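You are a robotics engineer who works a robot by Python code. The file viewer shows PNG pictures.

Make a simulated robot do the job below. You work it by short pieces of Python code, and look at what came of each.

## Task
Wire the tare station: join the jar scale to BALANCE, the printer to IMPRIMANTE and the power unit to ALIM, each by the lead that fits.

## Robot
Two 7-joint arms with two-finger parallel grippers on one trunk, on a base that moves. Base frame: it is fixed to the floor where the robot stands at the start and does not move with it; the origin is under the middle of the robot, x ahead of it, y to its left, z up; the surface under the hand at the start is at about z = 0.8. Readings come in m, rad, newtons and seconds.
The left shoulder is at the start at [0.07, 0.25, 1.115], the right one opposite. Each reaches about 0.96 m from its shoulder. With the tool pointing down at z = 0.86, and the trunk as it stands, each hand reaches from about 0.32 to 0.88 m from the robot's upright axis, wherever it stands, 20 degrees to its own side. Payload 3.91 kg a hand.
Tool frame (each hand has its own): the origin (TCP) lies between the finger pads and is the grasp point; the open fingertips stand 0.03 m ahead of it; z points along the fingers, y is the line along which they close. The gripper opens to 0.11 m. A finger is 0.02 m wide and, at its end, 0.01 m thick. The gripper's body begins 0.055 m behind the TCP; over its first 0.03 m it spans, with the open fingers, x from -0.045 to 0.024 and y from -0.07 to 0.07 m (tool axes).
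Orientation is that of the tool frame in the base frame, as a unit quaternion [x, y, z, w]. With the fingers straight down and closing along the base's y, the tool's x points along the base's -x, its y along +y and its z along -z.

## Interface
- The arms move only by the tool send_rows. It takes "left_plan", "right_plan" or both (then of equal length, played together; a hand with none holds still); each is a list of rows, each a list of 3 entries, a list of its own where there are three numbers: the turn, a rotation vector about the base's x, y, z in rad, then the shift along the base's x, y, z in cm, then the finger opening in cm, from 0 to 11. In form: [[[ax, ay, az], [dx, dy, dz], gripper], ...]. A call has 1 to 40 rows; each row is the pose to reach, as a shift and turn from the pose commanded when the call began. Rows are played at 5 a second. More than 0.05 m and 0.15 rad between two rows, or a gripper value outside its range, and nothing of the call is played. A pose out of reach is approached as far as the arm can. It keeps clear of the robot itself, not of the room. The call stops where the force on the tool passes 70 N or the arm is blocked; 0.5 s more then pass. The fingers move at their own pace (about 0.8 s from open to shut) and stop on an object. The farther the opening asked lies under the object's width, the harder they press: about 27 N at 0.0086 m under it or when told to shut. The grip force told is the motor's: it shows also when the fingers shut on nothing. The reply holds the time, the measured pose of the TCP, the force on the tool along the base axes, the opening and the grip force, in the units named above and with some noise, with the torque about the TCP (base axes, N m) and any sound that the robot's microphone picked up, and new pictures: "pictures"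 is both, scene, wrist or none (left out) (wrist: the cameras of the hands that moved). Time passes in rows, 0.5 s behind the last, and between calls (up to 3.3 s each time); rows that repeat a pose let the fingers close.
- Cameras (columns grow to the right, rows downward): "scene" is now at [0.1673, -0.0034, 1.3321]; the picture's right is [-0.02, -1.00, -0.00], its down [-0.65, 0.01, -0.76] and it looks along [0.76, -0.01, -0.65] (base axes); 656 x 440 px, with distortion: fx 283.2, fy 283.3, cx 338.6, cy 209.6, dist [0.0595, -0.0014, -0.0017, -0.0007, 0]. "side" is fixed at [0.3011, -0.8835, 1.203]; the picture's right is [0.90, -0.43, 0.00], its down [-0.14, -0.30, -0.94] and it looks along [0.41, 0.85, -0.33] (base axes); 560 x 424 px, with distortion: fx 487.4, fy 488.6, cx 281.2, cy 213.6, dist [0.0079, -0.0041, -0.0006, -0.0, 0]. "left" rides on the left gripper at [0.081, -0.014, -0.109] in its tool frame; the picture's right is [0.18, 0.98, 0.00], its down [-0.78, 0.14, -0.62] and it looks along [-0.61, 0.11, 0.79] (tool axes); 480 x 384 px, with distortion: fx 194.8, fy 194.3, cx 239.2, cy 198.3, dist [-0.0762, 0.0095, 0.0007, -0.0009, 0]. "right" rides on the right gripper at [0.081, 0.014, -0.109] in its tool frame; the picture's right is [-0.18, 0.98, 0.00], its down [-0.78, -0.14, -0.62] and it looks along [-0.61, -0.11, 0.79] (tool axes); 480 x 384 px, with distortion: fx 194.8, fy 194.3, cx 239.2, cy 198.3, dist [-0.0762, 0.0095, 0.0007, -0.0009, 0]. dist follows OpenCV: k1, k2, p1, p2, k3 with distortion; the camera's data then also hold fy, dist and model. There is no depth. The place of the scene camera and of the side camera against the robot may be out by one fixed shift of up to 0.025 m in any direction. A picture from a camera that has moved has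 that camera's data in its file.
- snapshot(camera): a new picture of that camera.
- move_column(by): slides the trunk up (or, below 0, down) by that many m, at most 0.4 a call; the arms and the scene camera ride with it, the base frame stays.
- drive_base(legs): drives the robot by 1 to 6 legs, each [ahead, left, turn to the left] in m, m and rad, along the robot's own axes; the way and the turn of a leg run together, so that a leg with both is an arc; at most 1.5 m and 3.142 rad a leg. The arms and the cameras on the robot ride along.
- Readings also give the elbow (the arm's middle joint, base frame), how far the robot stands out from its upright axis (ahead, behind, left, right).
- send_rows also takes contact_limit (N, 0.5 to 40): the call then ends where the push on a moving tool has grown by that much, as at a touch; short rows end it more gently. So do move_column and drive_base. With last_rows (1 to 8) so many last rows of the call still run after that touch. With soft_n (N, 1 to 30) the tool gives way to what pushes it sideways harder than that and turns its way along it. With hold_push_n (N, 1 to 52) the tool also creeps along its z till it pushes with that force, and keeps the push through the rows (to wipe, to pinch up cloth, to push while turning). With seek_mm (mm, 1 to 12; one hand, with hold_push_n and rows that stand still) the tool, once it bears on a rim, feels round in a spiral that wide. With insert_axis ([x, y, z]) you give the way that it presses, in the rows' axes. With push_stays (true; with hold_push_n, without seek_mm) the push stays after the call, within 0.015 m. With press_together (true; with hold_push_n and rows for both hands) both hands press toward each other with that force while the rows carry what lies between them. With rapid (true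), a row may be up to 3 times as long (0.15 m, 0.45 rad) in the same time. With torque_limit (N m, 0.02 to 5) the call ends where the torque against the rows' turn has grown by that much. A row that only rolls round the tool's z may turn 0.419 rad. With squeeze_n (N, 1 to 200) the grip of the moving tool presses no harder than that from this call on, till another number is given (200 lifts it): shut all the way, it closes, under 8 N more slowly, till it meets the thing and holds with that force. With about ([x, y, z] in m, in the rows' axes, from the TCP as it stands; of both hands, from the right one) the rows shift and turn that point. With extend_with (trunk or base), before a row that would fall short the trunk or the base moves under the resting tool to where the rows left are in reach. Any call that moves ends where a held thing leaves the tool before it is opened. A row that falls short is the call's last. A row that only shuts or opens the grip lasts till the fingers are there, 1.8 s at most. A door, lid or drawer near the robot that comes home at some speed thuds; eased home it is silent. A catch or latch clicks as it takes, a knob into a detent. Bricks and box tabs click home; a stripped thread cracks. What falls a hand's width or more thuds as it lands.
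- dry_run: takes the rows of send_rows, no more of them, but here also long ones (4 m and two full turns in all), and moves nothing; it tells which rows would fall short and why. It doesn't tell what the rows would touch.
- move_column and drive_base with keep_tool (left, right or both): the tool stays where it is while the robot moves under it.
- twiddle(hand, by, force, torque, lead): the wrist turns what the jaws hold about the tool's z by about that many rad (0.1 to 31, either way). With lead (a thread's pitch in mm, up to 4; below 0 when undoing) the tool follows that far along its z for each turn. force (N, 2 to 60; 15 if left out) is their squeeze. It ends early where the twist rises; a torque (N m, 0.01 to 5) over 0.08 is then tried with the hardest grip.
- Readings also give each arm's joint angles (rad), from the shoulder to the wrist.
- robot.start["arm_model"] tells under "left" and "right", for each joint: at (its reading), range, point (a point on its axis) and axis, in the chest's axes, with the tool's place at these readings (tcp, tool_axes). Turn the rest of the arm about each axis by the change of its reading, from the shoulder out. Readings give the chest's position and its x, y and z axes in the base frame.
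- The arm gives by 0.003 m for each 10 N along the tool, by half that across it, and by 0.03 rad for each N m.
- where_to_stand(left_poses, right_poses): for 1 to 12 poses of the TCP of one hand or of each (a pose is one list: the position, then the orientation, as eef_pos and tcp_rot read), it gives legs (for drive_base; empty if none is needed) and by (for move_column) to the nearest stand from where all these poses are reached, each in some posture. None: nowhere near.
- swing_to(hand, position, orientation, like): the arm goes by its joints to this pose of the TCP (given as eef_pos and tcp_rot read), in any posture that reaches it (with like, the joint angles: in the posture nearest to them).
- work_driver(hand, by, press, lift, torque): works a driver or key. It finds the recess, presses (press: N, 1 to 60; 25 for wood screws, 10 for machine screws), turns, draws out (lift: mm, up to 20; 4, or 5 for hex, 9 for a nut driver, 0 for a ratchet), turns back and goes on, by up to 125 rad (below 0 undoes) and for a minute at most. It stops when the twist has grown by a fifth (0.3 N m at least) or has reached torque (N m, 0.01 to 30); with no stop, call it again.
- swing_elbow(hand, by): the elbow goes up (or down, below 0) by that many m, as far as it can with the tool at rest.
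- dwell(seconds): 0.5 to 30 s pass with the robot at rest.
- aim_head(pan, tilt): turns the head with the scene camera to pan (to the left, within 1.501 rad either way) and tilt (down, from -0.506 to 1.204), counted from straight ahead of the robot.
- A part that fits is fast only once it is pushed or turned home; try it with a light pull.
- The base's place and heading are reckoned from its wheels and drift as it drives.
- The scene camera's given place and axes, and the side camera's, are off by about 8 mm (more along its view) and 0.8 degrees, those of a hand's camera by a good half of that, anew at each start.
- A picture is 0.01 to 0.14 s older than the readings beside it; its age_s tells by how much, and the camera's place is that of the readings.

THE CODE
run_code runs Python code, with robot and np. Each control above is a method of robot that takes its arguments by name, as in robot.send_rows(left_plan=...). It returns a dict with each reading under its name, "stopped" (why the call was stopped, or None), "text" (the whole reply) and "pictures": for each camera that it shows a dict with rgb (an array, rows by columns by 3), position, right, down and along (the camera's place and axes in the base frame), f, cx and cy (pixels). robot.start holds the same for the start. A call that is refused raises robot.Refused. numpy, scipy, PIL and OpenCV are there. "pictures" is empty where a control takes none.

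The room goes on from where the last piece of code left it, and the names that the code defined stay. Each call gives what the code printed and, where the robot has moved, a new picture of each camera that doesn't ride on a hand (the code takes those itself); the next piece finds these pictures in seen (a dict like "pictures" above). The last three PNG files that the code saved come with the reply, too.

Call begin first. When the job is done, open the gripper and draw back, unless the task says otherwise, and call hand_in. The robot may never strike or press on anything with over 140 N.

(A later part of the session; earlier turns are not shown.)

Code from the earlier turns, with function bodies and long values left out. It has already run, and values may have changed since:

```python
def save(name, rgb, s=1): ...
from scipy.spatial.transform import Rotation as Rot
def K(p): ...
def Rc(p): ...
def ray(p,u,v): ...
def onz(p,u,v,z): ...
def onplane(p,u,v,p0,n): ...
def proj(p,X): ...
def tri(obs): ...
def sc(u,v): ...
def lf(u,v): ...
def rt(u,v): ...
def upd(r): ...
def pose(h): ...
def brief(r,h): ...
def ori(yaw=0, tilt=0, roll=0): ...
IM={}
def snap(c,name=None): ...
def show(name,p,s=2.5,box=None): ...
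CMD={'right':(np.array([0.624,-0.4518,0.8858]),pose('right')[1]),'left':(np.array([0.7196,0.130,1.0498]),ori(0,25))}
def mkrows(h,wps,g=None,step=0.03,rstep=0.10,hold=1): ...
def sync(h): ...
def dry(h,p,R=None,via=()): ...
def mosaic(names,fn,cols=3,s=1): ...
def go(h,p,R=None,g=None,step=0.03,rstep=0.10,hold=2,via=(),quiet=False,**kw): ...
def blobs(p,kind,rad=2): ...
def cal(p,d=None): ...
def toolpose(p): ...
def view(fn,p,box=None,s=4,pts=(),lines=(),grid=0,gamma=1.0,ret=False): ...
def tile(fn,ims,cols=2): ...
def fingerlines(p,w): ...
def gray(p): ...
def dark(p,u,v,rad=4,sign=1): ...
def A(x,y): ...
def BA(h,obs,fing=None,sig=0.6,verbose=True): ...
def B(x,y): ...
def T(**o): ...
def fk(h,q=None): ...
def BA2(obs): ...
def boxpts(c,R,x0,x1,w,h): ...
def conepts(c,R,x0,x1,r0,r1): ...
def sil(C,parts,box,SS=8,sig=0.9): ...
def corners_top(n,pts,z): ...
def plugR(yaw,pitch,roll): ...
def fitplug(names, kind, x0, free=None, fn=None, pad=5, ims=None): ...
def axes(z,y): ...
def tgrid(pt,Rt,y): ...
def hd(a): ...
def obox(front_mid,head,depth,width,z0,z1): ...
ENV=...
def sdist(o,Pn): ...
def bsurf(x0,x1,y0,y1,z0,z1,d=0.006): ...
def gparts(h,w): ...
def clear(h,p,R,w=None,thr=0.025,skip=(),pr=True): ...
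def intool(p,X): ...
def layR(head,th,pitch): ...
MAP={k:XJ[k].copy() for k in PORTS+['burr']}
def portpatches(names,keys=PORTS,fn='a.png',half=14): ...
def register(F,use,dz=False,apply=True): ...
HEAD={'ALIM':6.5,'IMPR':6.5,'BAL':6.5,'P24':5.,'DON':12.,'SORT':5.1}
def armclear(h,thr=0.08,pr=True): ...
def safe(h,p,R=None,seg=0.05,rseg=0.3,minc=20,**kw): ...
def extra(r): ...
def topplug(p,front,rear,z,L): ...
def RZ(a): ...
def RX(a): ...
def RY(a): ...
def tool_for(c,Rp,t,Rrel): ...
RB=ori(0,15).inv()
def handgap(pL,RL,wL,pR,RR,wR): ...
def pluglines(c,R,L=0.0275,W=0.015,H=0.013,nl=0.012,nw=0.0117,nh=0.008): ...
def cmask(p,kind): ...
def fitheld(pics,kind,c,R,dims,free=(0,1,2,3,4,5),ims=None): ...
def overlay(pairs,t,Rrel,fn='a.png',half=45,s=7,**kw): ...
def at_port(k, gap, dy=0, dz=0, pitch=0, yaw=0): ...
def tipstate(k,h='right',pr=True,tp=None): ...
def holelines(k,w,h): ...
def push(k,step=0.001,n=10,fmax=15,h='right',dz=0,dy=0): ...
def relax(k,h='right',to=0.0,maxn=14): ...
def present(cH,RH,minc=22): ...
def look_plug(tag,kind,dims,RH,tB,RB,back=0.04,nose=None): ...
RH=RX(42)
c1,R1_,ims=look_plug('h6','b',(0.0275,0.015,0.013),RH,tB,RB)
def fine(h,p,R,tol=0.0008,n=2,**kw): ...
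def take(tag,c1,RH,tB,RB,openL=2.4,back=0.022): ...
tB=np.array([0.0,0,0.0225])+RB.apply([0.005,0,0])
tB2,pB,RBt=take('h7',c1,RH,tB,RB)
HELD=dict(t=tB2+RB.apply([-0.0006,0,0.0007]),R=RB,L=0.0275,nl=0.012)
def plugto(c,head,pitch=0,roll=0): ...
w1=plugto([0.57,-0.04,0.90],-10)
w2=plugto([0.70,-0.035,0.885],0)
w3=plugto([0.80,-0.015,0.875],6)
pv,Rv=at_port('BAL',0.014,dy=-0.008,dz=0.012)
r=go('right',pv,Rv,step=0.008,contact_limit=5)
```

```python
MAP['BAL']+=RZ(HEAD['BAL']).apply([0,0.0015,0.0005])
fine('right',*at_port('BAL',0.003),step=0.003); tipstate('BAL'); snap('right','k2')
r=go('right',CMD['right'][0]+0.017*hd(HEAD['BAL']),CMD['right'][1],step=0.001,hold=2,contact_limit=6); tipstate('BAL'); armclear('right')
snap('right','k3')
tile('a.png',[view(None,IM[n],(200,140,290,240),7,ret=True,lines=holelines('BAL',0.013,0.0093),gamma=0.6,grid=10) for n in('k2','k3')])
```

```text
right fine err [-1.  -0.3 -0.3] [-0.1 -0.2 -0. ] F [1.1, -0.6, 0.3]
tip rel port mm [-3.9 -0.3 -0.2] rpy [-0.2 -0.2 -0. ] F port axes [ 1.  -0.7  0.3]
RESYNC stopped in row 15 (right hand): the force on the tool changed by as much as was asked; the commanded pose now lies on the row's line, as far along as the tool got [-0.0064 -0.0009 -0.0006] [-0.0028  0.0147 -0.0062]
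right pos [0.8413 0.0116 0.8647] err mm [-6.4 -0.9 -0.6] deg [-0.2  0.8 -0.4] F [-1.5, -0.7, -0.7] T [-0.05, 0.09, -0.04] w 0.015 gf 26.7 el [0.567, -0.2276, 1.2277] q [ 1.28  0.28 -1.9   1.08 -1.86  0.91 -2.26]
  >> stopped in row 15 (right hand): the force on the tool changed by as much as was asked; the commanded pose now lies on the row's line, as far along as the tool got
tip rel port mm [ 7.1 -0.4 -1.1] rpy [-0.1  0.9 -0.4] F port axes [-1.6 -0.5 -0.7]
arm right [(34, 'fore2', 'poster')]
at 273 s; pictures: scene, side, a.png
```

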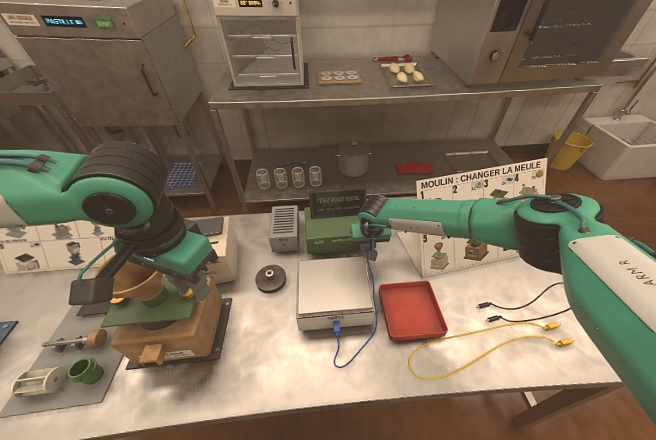

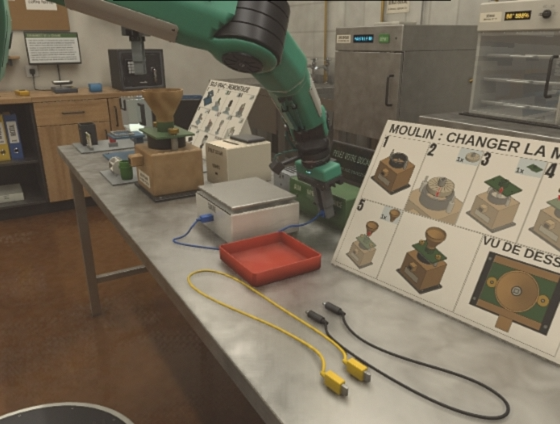

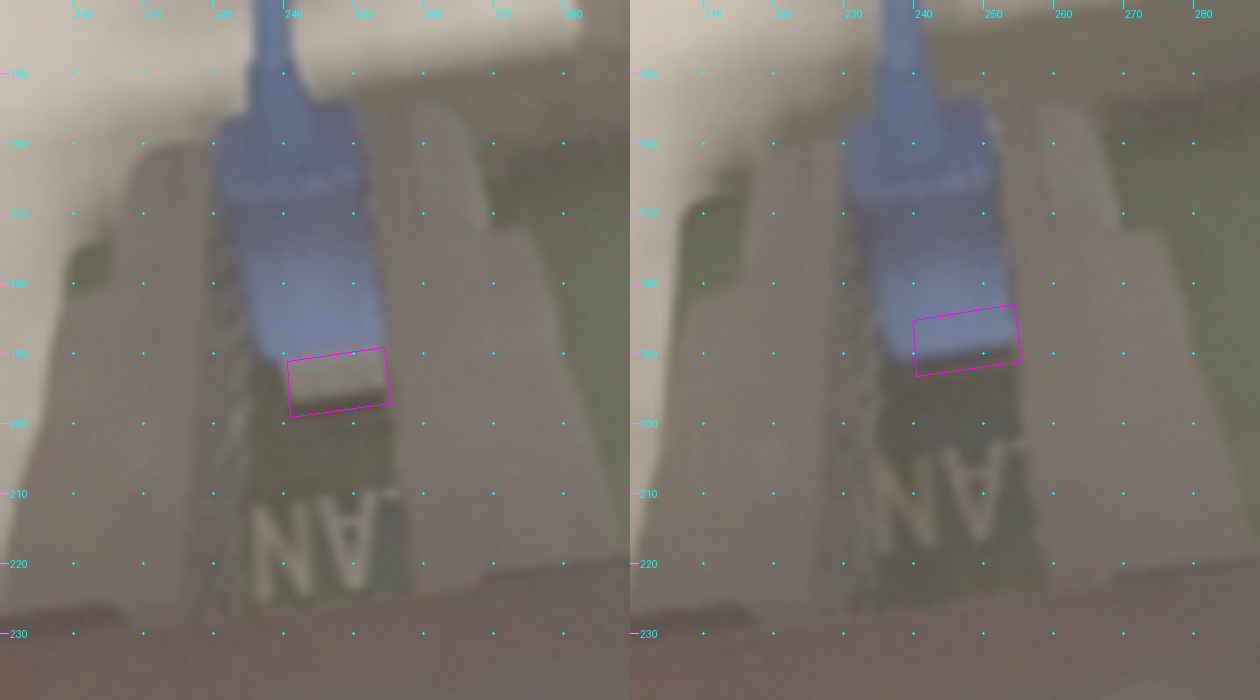

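```python
lg=push('BAL',step=0.0012,n=13,fmax=15)
```

```text
tip rel port mm [ 7.2 -0.4 -1.1] rpy [ 0.   0.7 -0.2] F port axes [-2.3 -1.6 -0.2]
tip rel port mm [ 7.2 -0.4 -1.3] rpy [-0.2  0.9 -0. ] F port axes [-6.  -0.7  0. ]
tip rel port mm [ 7.6 -0.7 -0.4] rpy [-0.2  1.  -0. ] F port axes [-8.2 -1.8  0.9]
tip rel port mm [ 8.1 -0.7 -0.4] rpy [-0.1  1.  -0.1] F port axes [-10.1  -1.7  -0.7]
tip rel port mm [ 8.4 -0.8 -1.1] rpy [-0.1  1.1 -0.1] F port axes [-12.4  -2.3   0.9]
tip rel port mm [ 8.7 -0.9 -1.2] rpy [-0.1  1.2 -0.1] F port axes [-13.1  -2.   -0.1]
  >> heard: snap
tip rel port mm [13.1 -1.6 -2. ] rpy [-0.1  1.  -0.1] F port axes [-11.   -3.8   0.4]
tip rel port mm [12.6  0.1 -1. ] rpy [-0.1  1.  -0.1] F port axes [-11.4  -2.5   0.1]
tip rel port mm [12.6  0.1 -1. ] rpy [-0.1  1.1 -0.1] F port axes [-13.4  -3.    0.3]
tip rel port mm [12.6  0.1 -1.1] rpy [-0.1  1.3 -0. ] F port axes [-16.4  -2.9   0.4]
at 280 s; pictures: scene, side
```

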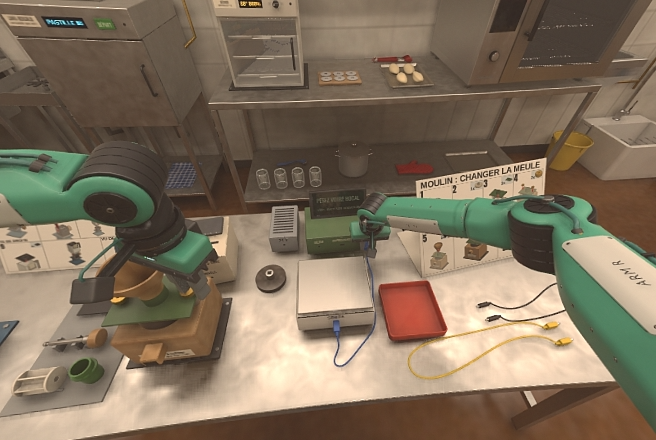

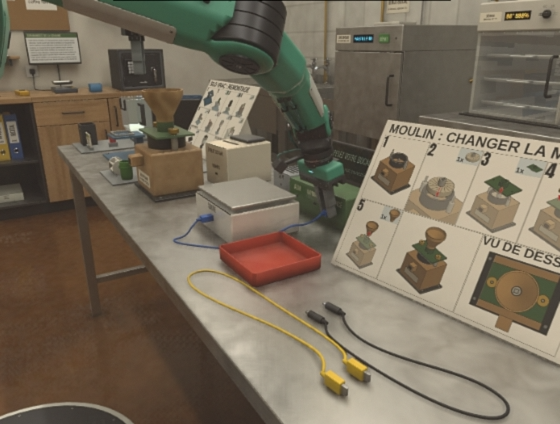

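```python
relax('BAL',to=3.0)
go('right',CMD['right'][0]+0.001*hd(HEAD['BAL']),CMD['right'][1],hold=2); tipstate('BAL')
go('right',*CMD['right'],g=2.8,hold=1)
p0,R0=CMD['right']
go('right',p0+R0.apply([0,0,-0.055]),R0,step=0.012,hold=2); snap('right','j2')
go('right',[0.80,0.08,0.98],ori(6,10),hold=3,g=6); snap('right','j3'); armclear('right')
view('a.png',IM['j2'],(150,60,330,220),6,gamma=0.7,grid=20)
view('b.png',IM['j3'],(0,0,480,240),3,grid=20,gamma=0.8)
```

```text
tip rel port mm [12.6  0.2 -1.1] rpy [0.  1.1 0. ] F port axes [-11.7  -0.3   0.3]
tip rel port mm [12.6  0.1 -1. ] rpy [-0.   0.7  0. ] F port axes [-3.7  0.1  0. ]
tip rel port mm [12.7  0.1 -1. ] rpy [-0.1  0.4 -0. ] F port axes [ 4.1  1.4 -0.1]
right pos [0.8465 0.0124 0.8646] err mm [ 0.5  0.3 -0.1] deg [ 0.1 -0.5  0.4] F [3.3, 0.0, -0.7] T [-0.01, 0.03, 0.04] w 0.015 gf 27.2 el [0.5653, -0.2269, 1.2262] q [ 1.27  0.28 -1.9   1.06 -1.86  0.9  -2.28]
tip rel port mm [12.6  0.  -1. ] rpy [-0.   0.4  0. ] F port axes [ 3.3 -0.4 -0.7]
right pos [0.8461 0.0116 0.8654] err mm [ 0.1 -0.5  0.7] deg [-0.  -0.5  0.3] F [0.6, 0.5, 0.4] T [0.0, 0.02, -0.01] w 0.028 gf 0.0 el [0.5653, -0.2269, 1.2262] q [ 1.27  0.28 -1.9   1.06 -1.86  0.9  -2.28]
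right pos [0.8341 0.0096 0.9195] err mm [ 1.4 -1.2  1.5] deg [-0.  -0.5  0.3] F [-0.7, -0.8, 0.9] T [0.0, 0.01, 0.0] w 0.028 gf 0.1 el [0.5673, -0.255, 1.2629] q [ 1.36  0.35 -1.89  1.23 -1.87  0.97 -2.2 ]
right pos [0.8006 0.08   0.9798] err mm [ 0.6  0.  -0.2] deg [ 0.3 -0.4  0. ] F [0.0, 0.8, -0.7] T [0.02, -0.01, 0.0] w 0.0598 gf 0.0 el [0.581, -0.2255, 1.2918] q [ 1.44  0.27 -1.85  1.33 -1.79  1.13 -2.09]
arm right []
at 287 s; pictures: scene, side, a.png, b.png
```

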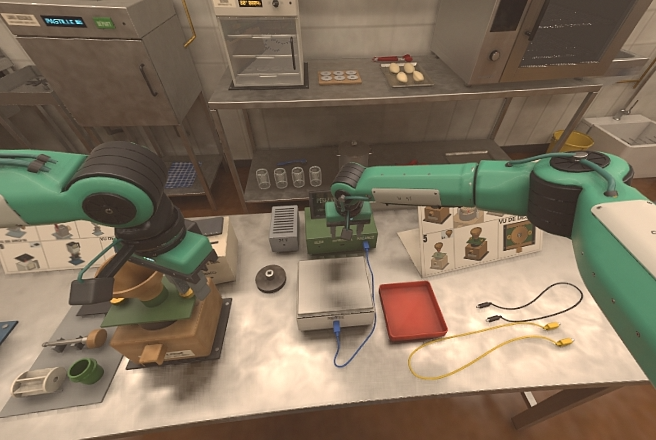

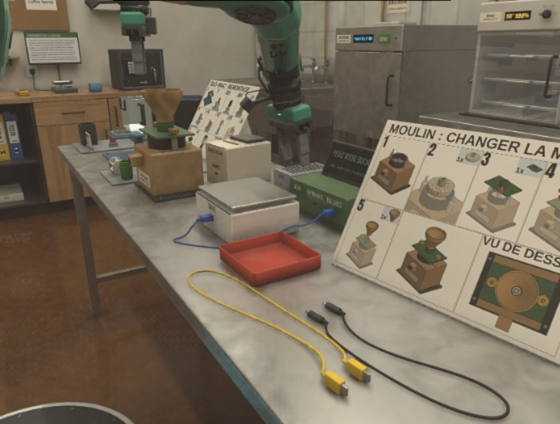

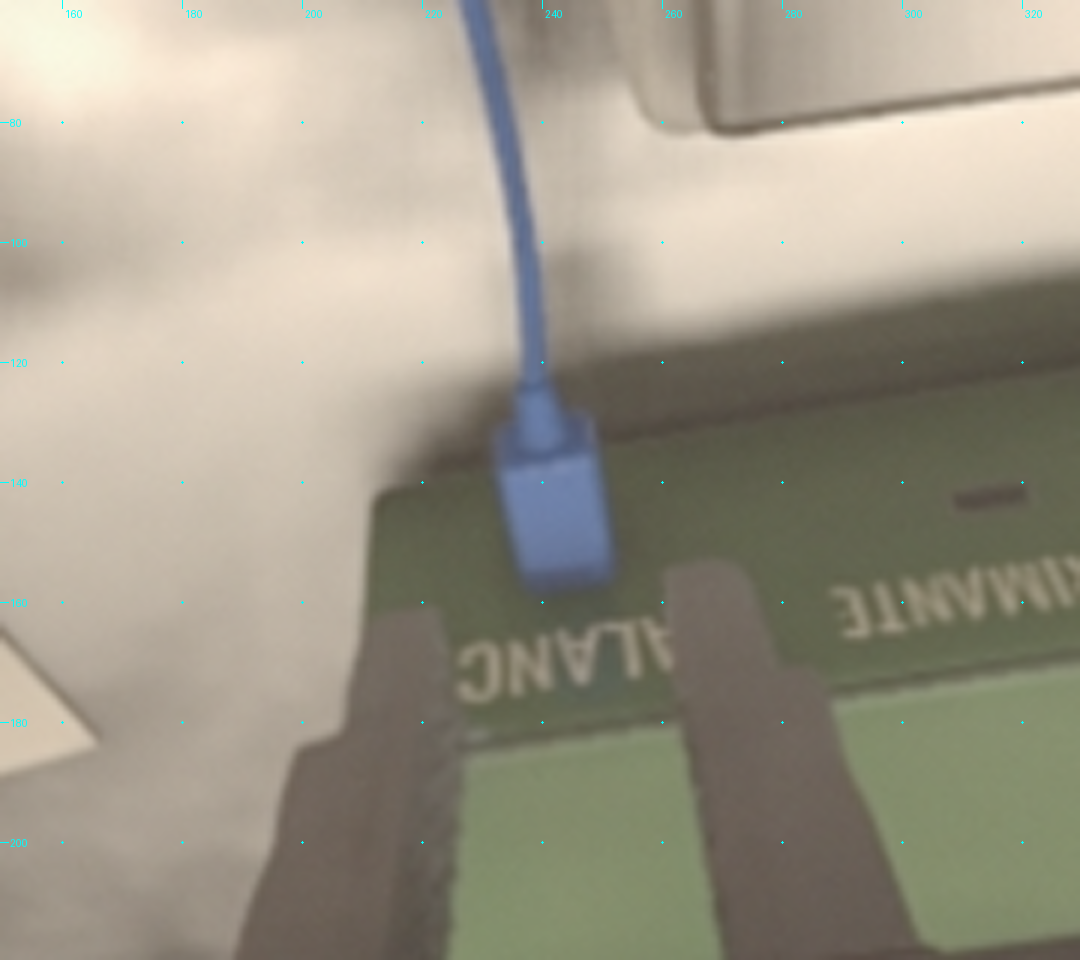

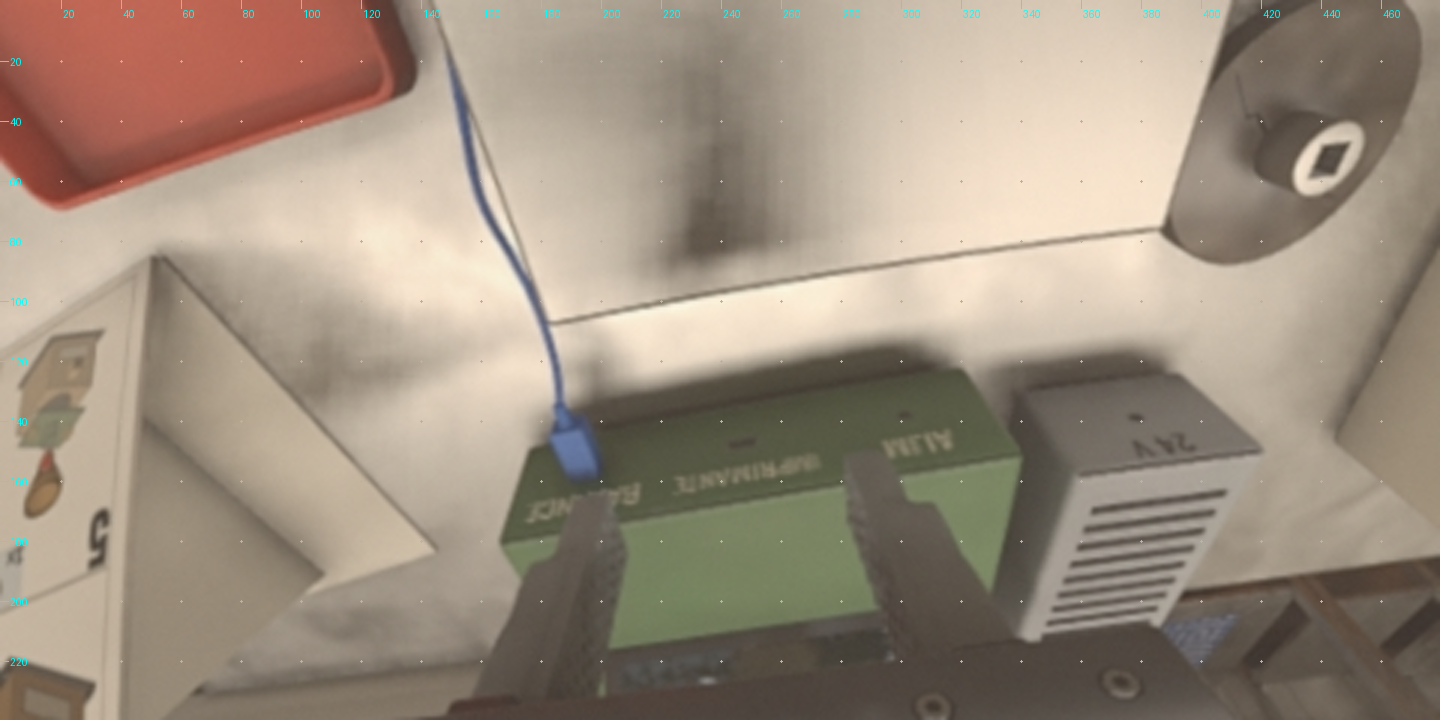

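```python
go('right',[0.62,-0.14,1.10],ori(0,0)); armclear('right')
vs=[([0.70,0.36,1.12],(90,10,0)),([0.715,0.35,1.03],(90,20,0)),([0.72,0.33,0.98],(92,25,0)),([0.66,0.33,1.05],(60,15,0)),([0.79,0.35,1.06],(120,15,0))]
for p_,o in vs: clear('left',np.array(p_),ori(*o),0.11,thr=0.04)
go('left',[0.60,0.32,1.18],ori(45,0),g=11)
for i,(p_,o) in enumerate(vs):
    safe('left',p_,ori(*o),minc=25); snap('left','Lg%d'%i)
tile('a.png',[view(None,IM[n],(60,0,420,240),3,grid=20,ret=True,gamma=0.8) for n in ['Lg0','Lg1']],1)
tile('b.png',[view(None,IM[n],(60,0,420,240),3,grid=20,ret=True,gamma=0.8) for n in ['Lg2','Lg3']],1)
view('c.png',IM['Lg4'],(60,0,420,240),3,grid=20,gamma=0.8)
```

```text
right pos [ 0.6203 -0.1403  1.1011] err mm [ 0.3 -0.3  1.1] deg [ 0.5 -0.6  0.2] F [-1.2, -0.1, 0.7] T [-0.01, 0.03, -0.02] w 0.0598 gf 0.1 el [0.4368, -0.456, 1.364] q [ 1.64  0.98 -1.83  2.08 -1.64  1.36 -2.03]
arm right []
clear []
clear []
clear []
clear []
clear []
left pos [0.6001 0.3219 1.1793] err mm [ 0.1  1.9 -0.7] deg [-0.1  0.3 -0.1] F [-0.7, 0.5, 0.0] T [0.0, 0.0, -0.02] w 0.1096 gf 0.1 el [0.4503, 0.6599, 1.4043] q [ 1.77  0.89 -1.75  2.13  1.66 -1.48  2.  ]
left pos [0.699  0.3613 1.1196] err mm [-1.   1.3 -0.4] deg [-0.3 -0.2 -0.4] F [-0.2, 0.3, -0.3] T [0.0, -0.01, -0.02] w 0.1096 gf 0.0 el [0.4841, 0.6289, 1.3848] q [ 1.68  0.77 -1.84  1.81  1.51 -1.51  2.6 ]
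arm left []
left pos [0.7152 0.3501 1.0307] err mm [0.2 0.1 0.7] deg [-0.3 -0.3 -0.1] F [-0.9, -0.5, -0.6] T [0.02, 0.0, -0.01] w 0.1096 gf 0.1 el [0.5266, 0.5766, 1.348] q [ 1.58  0.61 -1.96  1.68  1.36 -1.5   2.67]
arm left []
left pos [0.7201 0.3303 0.9795] err mm [ 0.1  0.3 -0.5] deg [-0.  -0.1 -0.3] F [-0.2, 0.3, -0.2] T [0.03, -0.03, 0.02] w 0.1096 gf 0.1 el [0.5505, 0.5365, 1.3241] q [ 1.49  0.49 -2.    1.56  1.31 -1.51  2.74]
arm left []
left pos [0.66   0.3311 1.0504] err mm [0.  1.1 0.4] deg [-0.1 -0.1 -0.1] F [0.1, -0.1, -0.3] T [-0.01, -0.01, -0.01] w 0.1096 gf 0.0 el [0.5011, 0.6073, 1.3663] q [ 1.65  0.71 -1.99  1.96  1.28 -1.38  2.35]
arm left []
left pos [0.7901 0.3522 1.0597] err mm [ 0.1  2.2 -0.3] deg [ 0.1 -0.  -0.3] F [-0.6, -0.5, -0.5] T [-0.03, 0.02, -0.02] w 0.1096 gf 0.1 el [0.5434, 0.5455, 1.3504] q [ 1.61  0.52 -1.89  1.34  1.6  -1.53  2.89]
arm left []
at 309 s; pictures: scene, side, a.png, b.png, c.png
```

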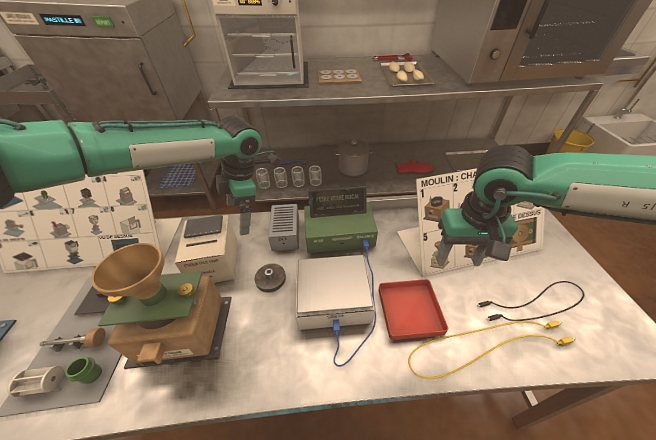

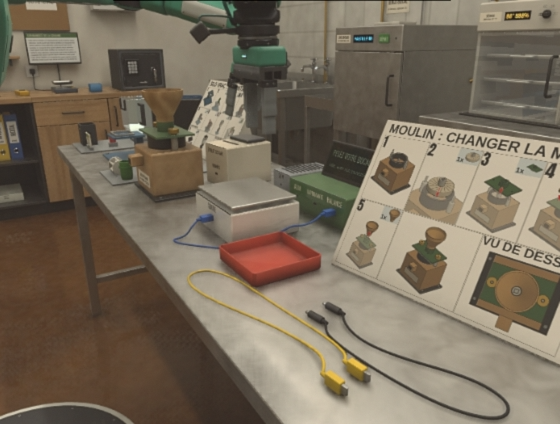

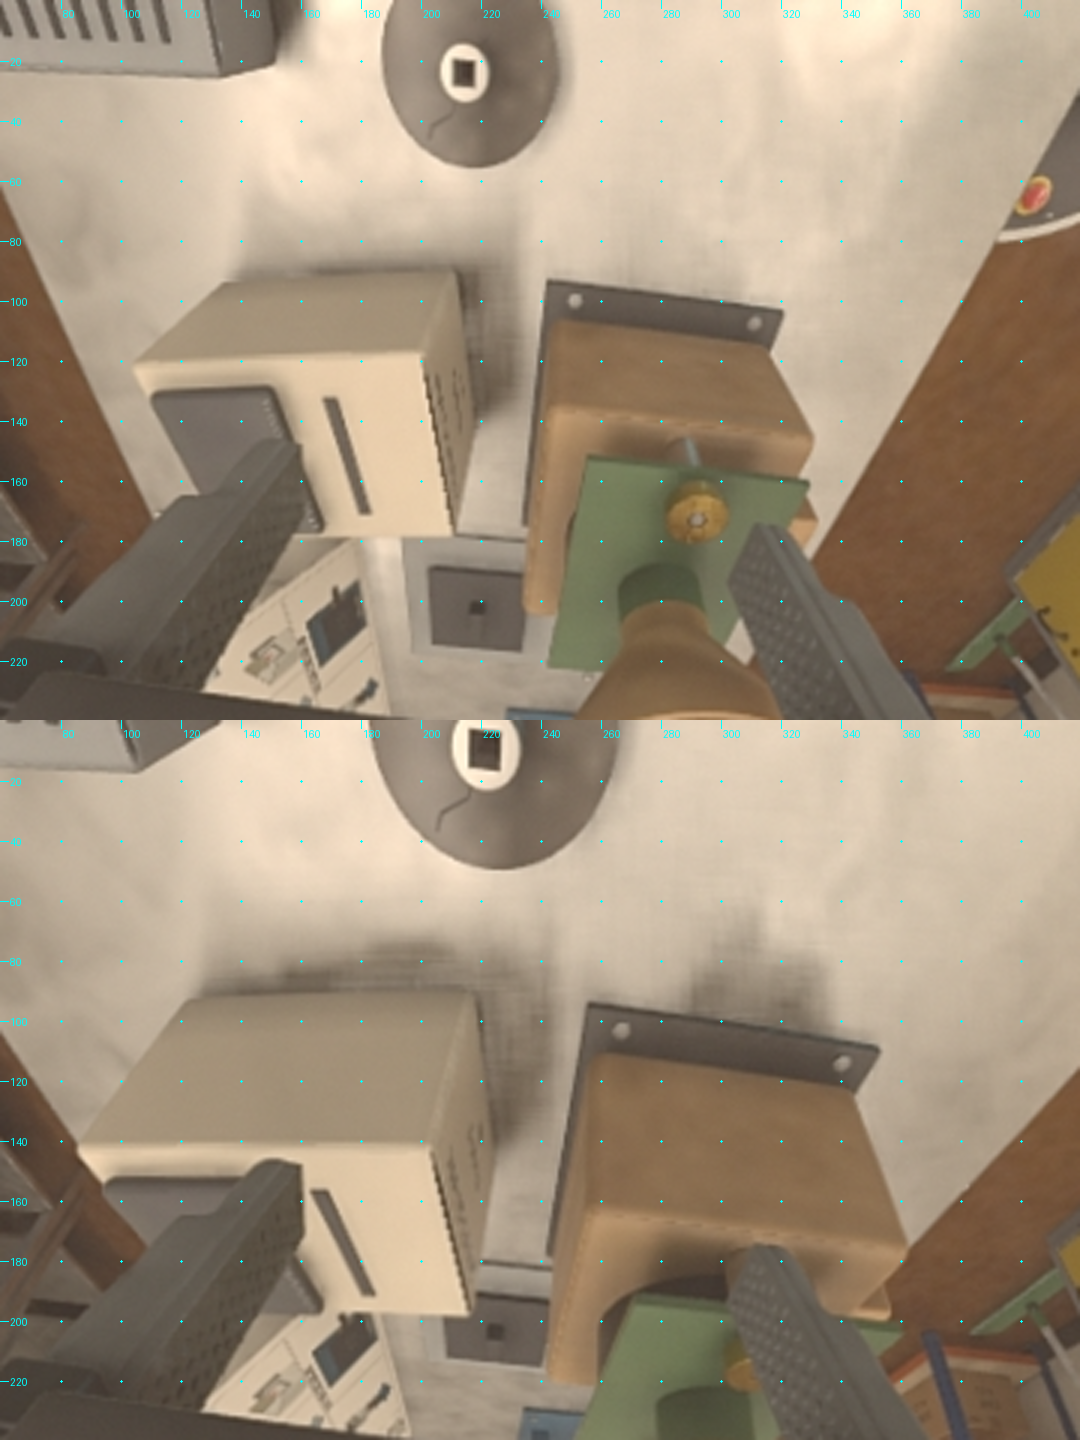

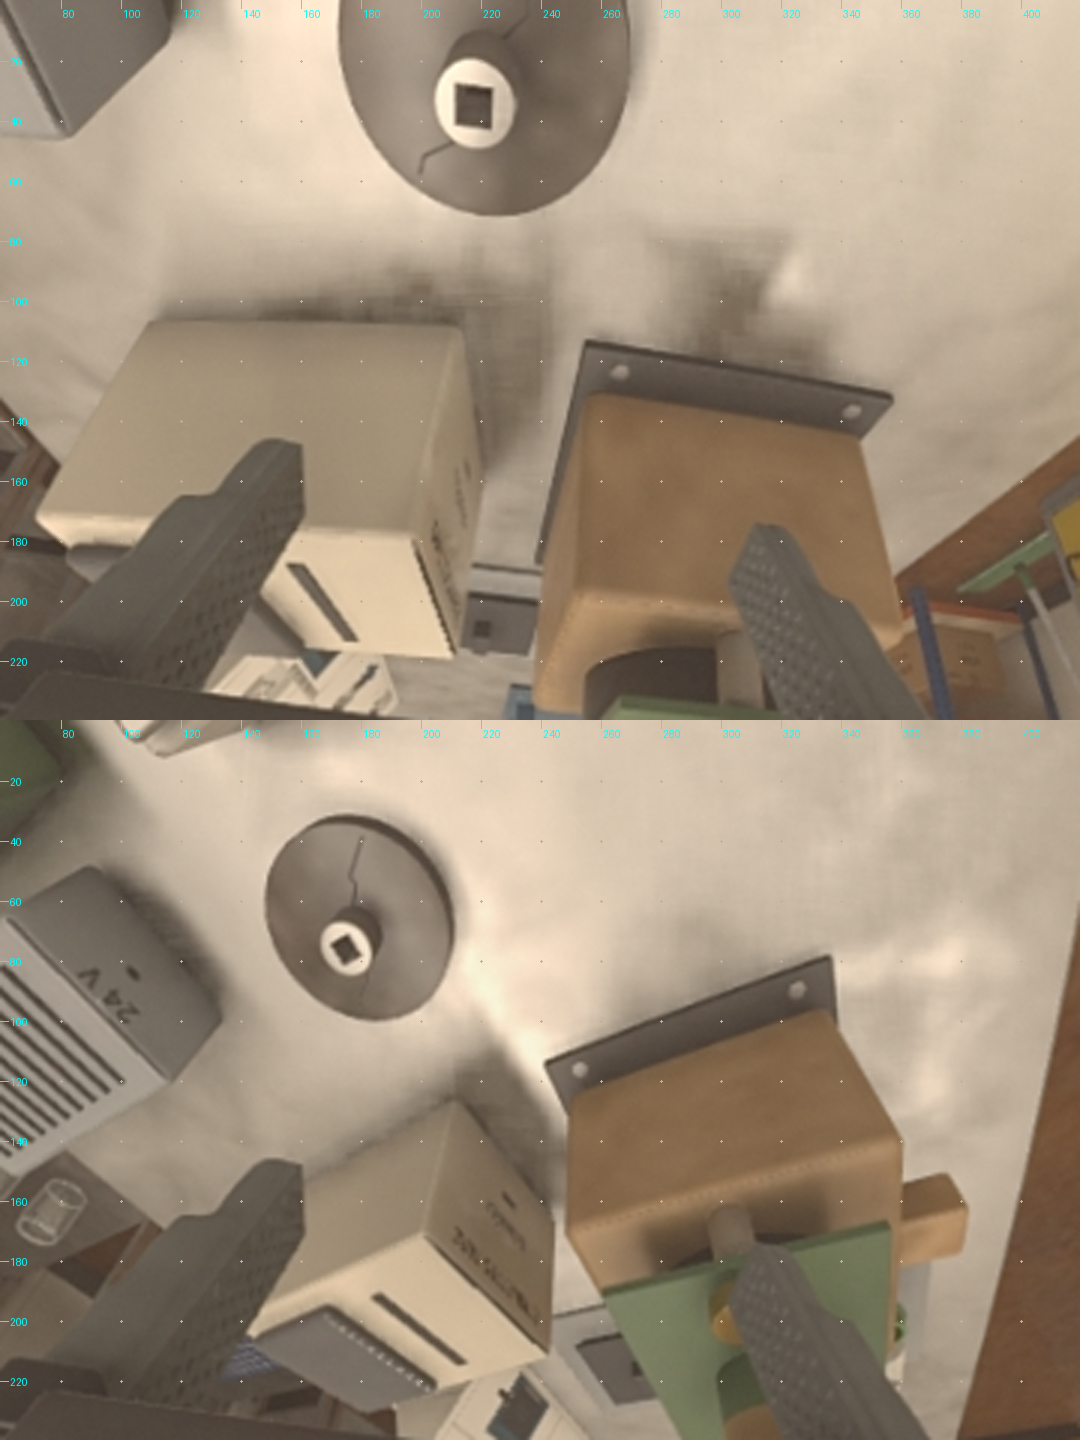

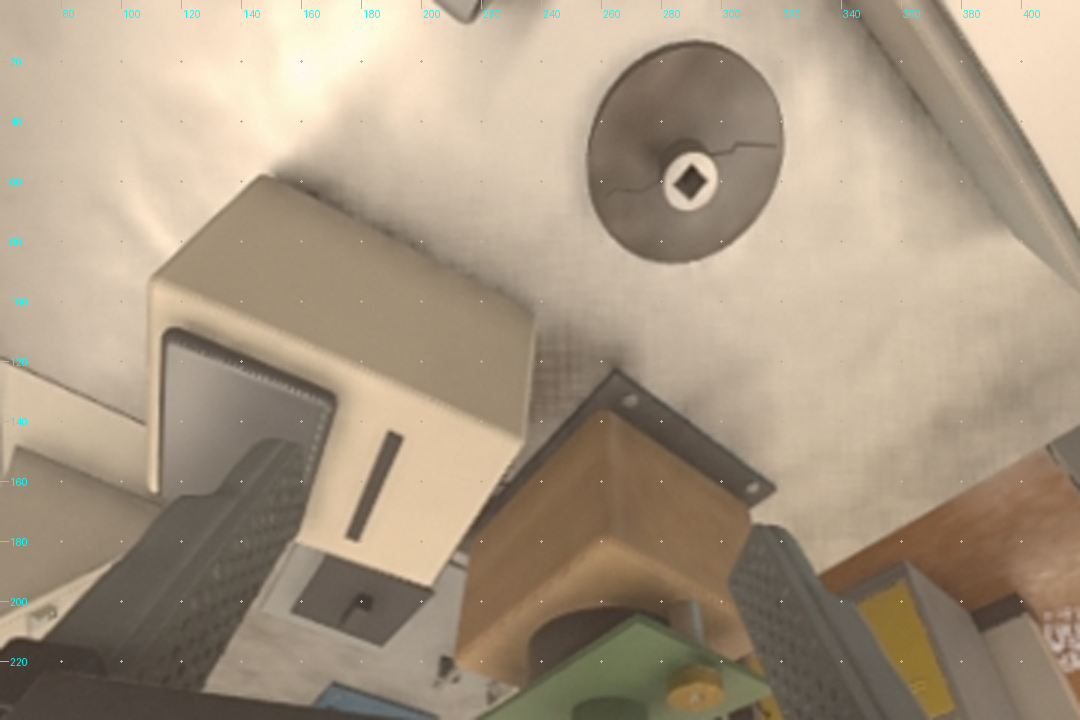

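```python
def G(x,y): return (60+(x+0.5)/3-0.5,((y%720)+0.5)/3-0.5)
pts={}
pts['pr top FR']=T(Lg0=G(423,354),Lg1=G(430,1146),Lg2=G(415,537),Lg3=G(426,1235),Lg4=G(524,443))
pts['pr top FL']=T(Lg0=G(455,536),Lg1=G(472,1315),Lg2=G(457,659),Lg3=G(549,1354),Lg4=G(429,587))
pts['pr top BR']=T(Lg0=G(134,365),Lg1=G(76,1148),Lg2=G(35,515),Lg4=G(150,280))
pts['pr bot FR']=T(Lg0=G(455,271),Lg1=G(472,992),Lg2=G(460,327),Lg3=G(456,1101),Lg4=G(535,315))
pts['slot R']=T(Lg0=G(330,399),Lg1=G(319,1191),Lg2=G(295,565),Lg3=G(378,1297),Lg4=G(395,434))
pts['slot L']=T(Lg0=G(365,513),Lg1=G(370,1294),Lg2=G(351,640),Lg3=G(463,1362),Lg4=G(353,539))
pts['lid FR']=T(Lg0=G(275,390),Lg3=G(326,1307),Lg4=G(334,400))
pts['lid FL']=T(Lg0=G(324,531),Lg1=G(324,1312),Lg3=G(436,1389))
pts['gr top BR']=T(Lg0=G(546,406),Lg1=G(592,1210),Lg2=G(578,595),Lg3=G(568,1230),Lg4=G(612,541))
pts['gr top BL']=T(Lg0=G(524,613),Lg1=G(549,1382),Lg2=G(531,710),Lg4=G(454,664))
pts['gr top FR']=T(Lg0=G(815,440),Lg1=G(908,1252),Lg3=G(903,1140))
pts['gr bot BR']=T(Lg0=G(553,320),Lg1=G(594,1053),Lg2=G(586,393),Lg3=G(573,1097),Lg4=G(605,409))
pts['plate BR']=T(Lg0=G(587,459),Lg1=G(634,1299),Lg2=G(620,702),Lg3=G(602,1292),Lg4=G(638,618))
pts['plate FR']=T(Lg0=G(809,483),Lg3=G(889,1224),Lg4=G(772,692))
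pts['base BR']=T(Lg0=G(547,281),Lg1=G(588,1003),Lg2=G(586,340),Lg3=G(544,1063),Lg4=G(615,368))
pts['base FR']=T(Lg0=G(783,311),Lg1=G(881,1049),Lg2=G(894,395),Lg3=G(832,955),Lg4=G(777,487))
pts['base BL']=T(Lg0=G(523,526),Lg1=G(547,1256),Lg2=G(535,563))
pts['burr']=T(Lg0=G(464,73),Lg1=G(485,749),Lg2=G(473,106),Lg3=G(346,949),Lg4=G(690,182))
pts['plate BL']=(onz(cal(IM['Lg0']),*G(548,667),pts['plate BR'][0][2]),0)
for k,(X,e) in pts.items(): print(k,X,e,'port frame',(RZ(HEAD['DON']).inv().apply(X-MAP['DON'])*1000).round(1))
for a,b in(('pr top FL','pr top FR'),('slot L','slot R'),('base BL','base BR'),('gr top BL','gr top BR')):
    v=pts[a][0]-pts[b][0]; print(a,np.degrees(np.arctan2(v[1],v[0]))-90)
v=pts['pr top BR'][0]-pts['pr top FR'][0]; print(np.degrees(np.arctan2(v[1],v[0])), MAP['DON'],MAP['burr'])
print(onplane(cal(IM['Lg3']),*G(508,1198),MAP['DON'],hd(12)), onz(cal(IM['Lg3']),*G(508,1198),0.8405))
```

```text
pr top FR [0.7538 0.4126 0.923 ] [1.7, 1.2, 0.7, 1.3, 0.7] port frame [  1.4 -59.   82.1]
pr top FL [0.7282 0.5302 0.9248] [2.0, 1.4, 0.7, 2.3, 0.8] port frame [ 0.7 61.4 84. ]
pr top BR [0.9064 0.4464 0.9223] [1.3, 0.5, 0.9, 0.5] port frame [157.7 -57.5  81.4]
pr bot FR [0.754  0.412  0.8073] [1.4, 1.1, 1.0, 2.0, 0.8] port frame [  1.5 -59.6 -33.5]
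slot R [0.8007 0.4449 0.9268] [1.6, 0.9, 0.5, 1.4, 1.0] port frame [ 54.  -37.1  85.9]
slot L [0.7836 0.5199 0.9276] [1.8, 1.1, 0.5, 1.3, 0.5] port frame [52.8 39.8 86.8]
lid FR [0.8289 0.4406 0.9331] [3.2, 2.4, 0.9] port frame [ 80.7 -47.2  92.3]
lid FL [0.8075 0.5322 0.9367] [1.7, 1.8, 1.7] port frame [78.7 46.9 95.9]
gr top BR [0.6861 0.4252 0.9292] [2.5, 1.0, 1.0, 1.0, 1.8] port frame [-62.2 -32.6  88.4]
gr top BL [0.672  0.5889 0.9308] [1.5, 1.4, 1.7, 1.3] port frame [-42.1 130.4  89.9]
gr top FR [0.5411 0.4165 0.9259] [0.8, 0.3, 0.7] port frame [-205.9  -11.1   85.1]
gr bot BR [0.6858 0.4268 0.8156] [1.5, 0.8, 2.2, 0.7, 1.7] port frame [-62.2 -31.  -25.3]
plate BR [0.6684 0.425  0.9705] [1.9, 0.5, 0.2, 1.2, 0.6] port frame [-79.5 -29.2 129.6]
plate FR [0.5593 0.417  0.9707] [1.1, 2.1, 2.2] port frame [-188.   -14.4  129.9]
base BR [0.695  0.4067 0.8041] [2.2, 0.8, 1.3, 1.9, 0.3] port frame [-57.4 -52.6 -36.8]
base FR [0.5372 0.3922 0.8046] [1.6, 0.7, 1.0, 1.1, 0.5] port frame [-214.7  -34.1  -36.2]
base BL [0.6744 0.6213 0.8024] [0.4, 1.0, 1.0] port frame [-33.1 161.6 -38.4]
burr [0.7545 0.3058 0.8411] [1.5, 0.5, 0.5, 1.2, 0.3] port frame [ -20.  -163.6    0.3]
plate BL [0.6518 0.5977 0.9705] 0 port frame [-60.  143.2 129.6]
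pr top FL 12.314138080012086
slot L 12.878592916875263
base BL 5.480669867897916
gr top BL 4.9285511205446255
12.497542534684966 [0.7402 0.47   0.8408] [0.7552 0.3049 0.8397]
[0.7407 0.4679 0.8422] [0.7414 0.4692 0.8405]
at 309 s; pictures: none, as the robot has not moved
```

```python
HEAD['DON']=12.4; MAP['DON']=np.array([0.7405,0.4695,0.8405])
ENV['printer']=obox(MAP['DON'][:2],12.4,0.158,0.122,0.8,0.9265)
g0=np.array([0.679,0.507,0])
def oboxback(back_mid,head,depth,width,z0,z1): return obox((np.array(back_mid)-hd(head)*depth)[:2],head,depth,width,z0,z1)
ENV['grinder']=oboxback([0.6795,0.507,0],5.2,0.146,0.168,0.8,0.931)
ENV['gplate']=oboxback([0.6605,0.511,0],5.2,0.11,0.175,0.962,0.972)
ENV['gbase']=oboxback([0.685,0.514,0],5.2,0.158,0.216,0.8,0.807)
ENV['knob']=('cone',np.array([0.613,0.443,0.]),0.97,0.985,0.016,0.016)
ENV['funnel']=('cone',np.array([0.606,0.503,0.]),0.99,1.09,0.024,0.066)
safe('left',[0.62,0.26,1.10],ori(0,0),minc=25,seg=0.1)
go('right',[0.62,-0.05,1.10],ori(-90+180-180,0),g=1.6)
go('right',[0.62,-0.05,1.10],ori(-180+20,0),g=1.6); armclear('right')
go('right',[0.62,-0.05,1.10],ori(-180,0),hold=3); armclear('right')
upd(robot.aim_head(pan=-0.1,tilt=0.75))
p=snap('scene','G2'); u,v=proj(p,pose('right')[0]+[0,0,0.08]); view('a.png',p,(u-90,v-90,u+90,v+70),7,grid=20,gamma=0.7)
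```

```text
left pos [0.6216 0.2637 1.1   ] err mm [1.6 3.7 0. ] deg [-0.3  0.1  0.1] F [-0.6, -0.8, -0.3] T [-0.03, 0.03, 0.0] w 0.1096 gf 0.0 el [0.5018, 0.6073, 1.3685] q [ 1.71  0.7  -1.85  2.03  1.59 -1.35  1.31]
arm left []
right pos [ 0.6205 -0.0492  1.1018] err mm [0.5 0.8 1.8] deg [-0.7 -0.1  0.2] F [0.2, 0.2, -0.3] T [0.02, -0.01, -0.02] w 0.016 gf 0.2 el [0.5038, -0.3926, 1.3594] q [ 1.69  0.75 -1.81  2.06 -1.58  1.4  -0.26]
right pos [ 0.6204 -0.0512  1.1024] err mm [ 0.4 -1.2  2.4] deg [-0.3  0.3  0.1] F [0.5, 0.9, -0.4] T [0.02, 0.0, 0.0] w 0.016 gf 0.1 el [0.4984, -0.3939, 1.3612] q [ 1.69  0.75 -1.81  2.06 -1.57  1.4   0.95]
arm right []
right pos [ 0.6196 -0.0504  1.102 ] err mm [-0.4 -0.4  2. ] deg [-0.1  0.7  0.2] F [-0.8, -0.3, 0.6] T [0.01, 0.01, 0.04] w 0.016 gf 0.0 el [0.4993, -0.3955, 1.3616] q [ 1.68  0.75 -1.8   2.05 -1.56  1.4   1.3 ]
arm right []
at 326 s; pictures: scene, side, a.png
```

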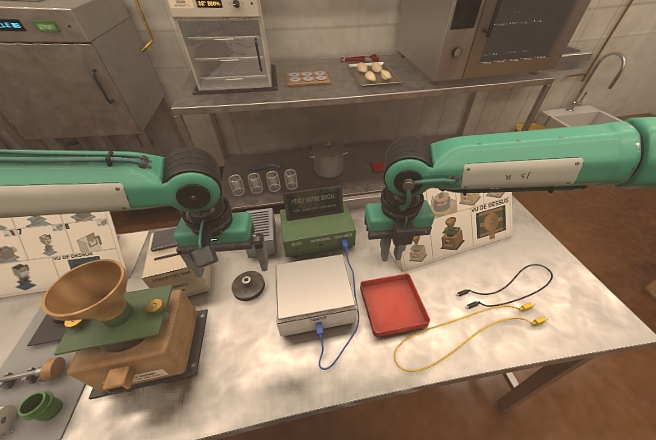

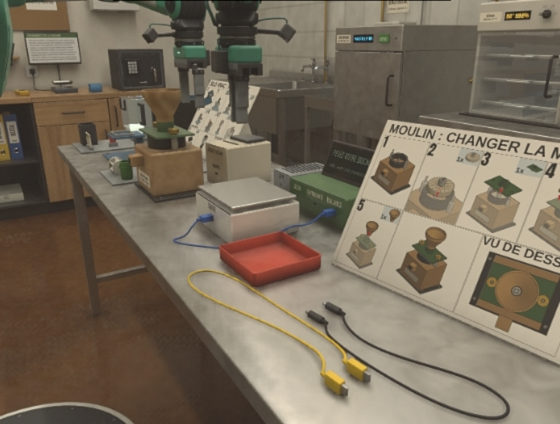

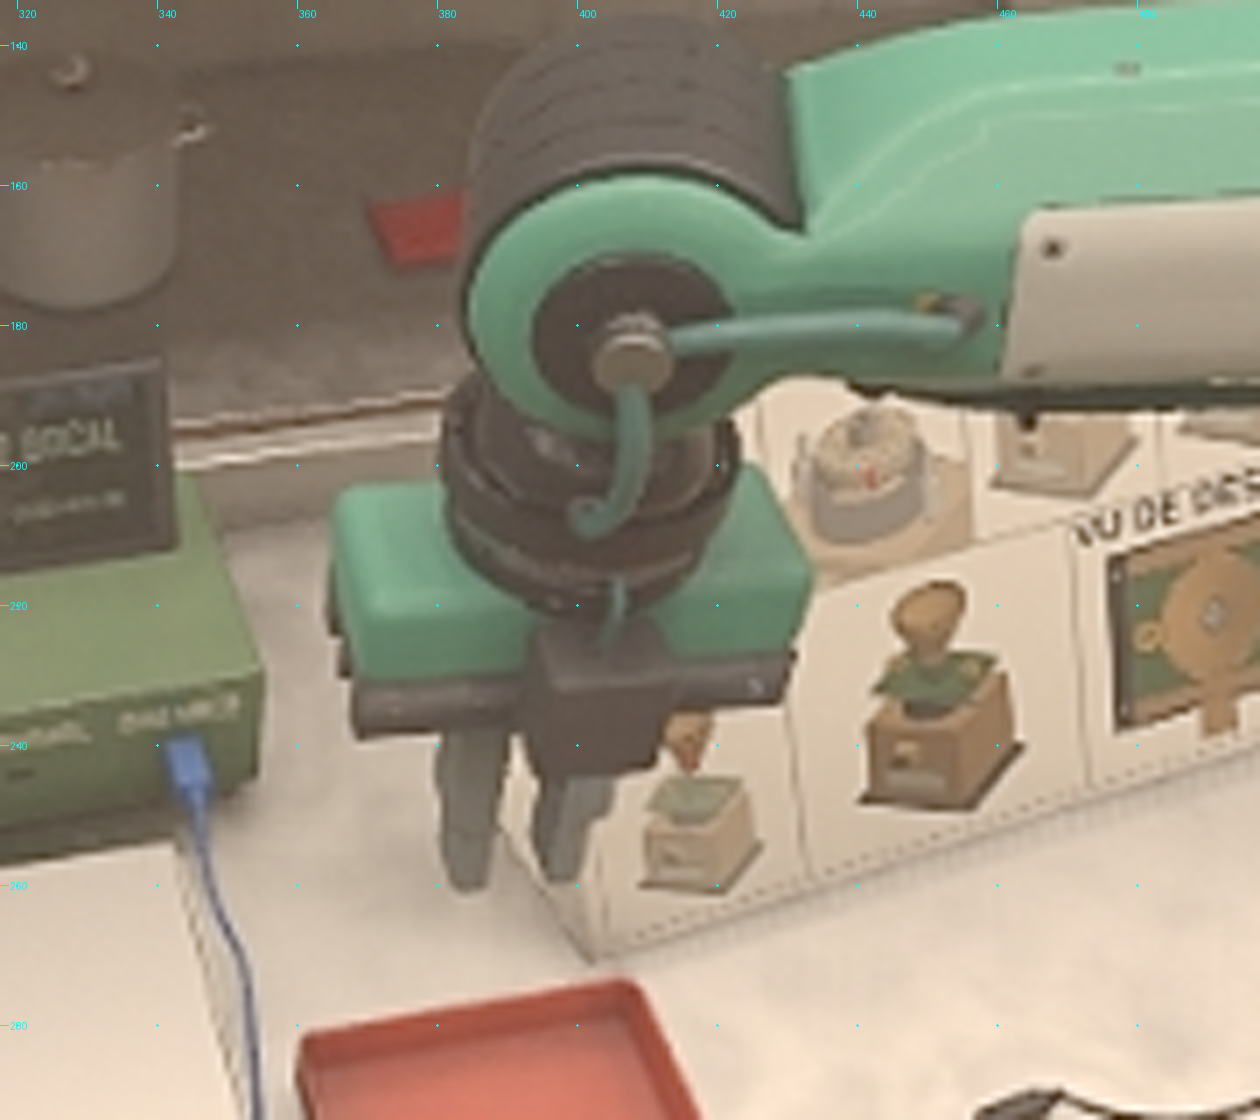

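```python
p=IM['G2']; pt,Rt=pose('right'); x0,y0=int(round(u-90)),int(round(v-90))
def Z(x,y): return (x0+(x+.5)/7-.5,y0+(y+.5)/7-.5)
def tp(x,y,xt): return (Rt.inv().apply(onplane(p,*Z(x,y),pt+Rt.apply([xt,0,0]),Rt.apply([1,0,0]))-pt)*1000).round(1)
for nm,x,y,xt in [('tipL',467,890,-0.01),('tipR',556,882,-0.01),('railL bot',355,740,-0.022),('railR bot',782,702,-0.022),('housL bot',360,680,-0.022),('housR bot',800,650,-0.022),('housL top',365,605,-0.022),('housR top',812,575,-0.022),('motor botL',540,780,-0.045),('motor botR',658,768,-0.045),('motor topL',553,692,-0.045),('motor topR',672,685,-0.045),('fingL outer',437,770,-0.01),('fingR outer',614,790,-0.01)]:
    print(nm,tp(x,y,xt))
pr=IM['R1']; ptr,Rtr=toolpose(pr)
for nm,uv in [('rail L',(88,274)),('rail R',(419,250)),('hous L',(86,293)),('hous R',(412,260))]:
    print(nm,(Rtr.inv().apply(onplane(cal(pr),*uv,ptr+Rtr.apply([0.022,0,0]),Rtr.apply([1,0,0]))-ptr)*1000).round(1))
```

```text
tipL [-10.  -33.7   8.2]
tipR [-10.   -8.9   7.7]
railL bot [-22.  -72.4 -71.4]
railR bot [-22.   32.9 -74.1]
housL bot [-22.  -72.7 -92.7]
housR bot [-22.   33.3 -92.4]
housL top [ -22.   -73.3 -117.6]
housR top [ -22.    30.5 -117.4]
motor botL [-45.  -33.4 -79.1]
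motor botR [-45.   -5.6 -80.3]
motor topL [ -45.   -34.4 -109.2]
motor topR [ -45.    -7.4 -108.8]
fingL outer [-10.  -47.1 -43.6]
fingR outer [-10.    1.4 -30.2]
rail L [ 22.  -57.6 -70.6]
rail R [ 22.   56.2 -74.3]
hous L [ 22.  -53.2 -78.3]
hous R [ 22.   52.1 -77.2]
at 326 s; pictures: none, as the robot has not moved
```

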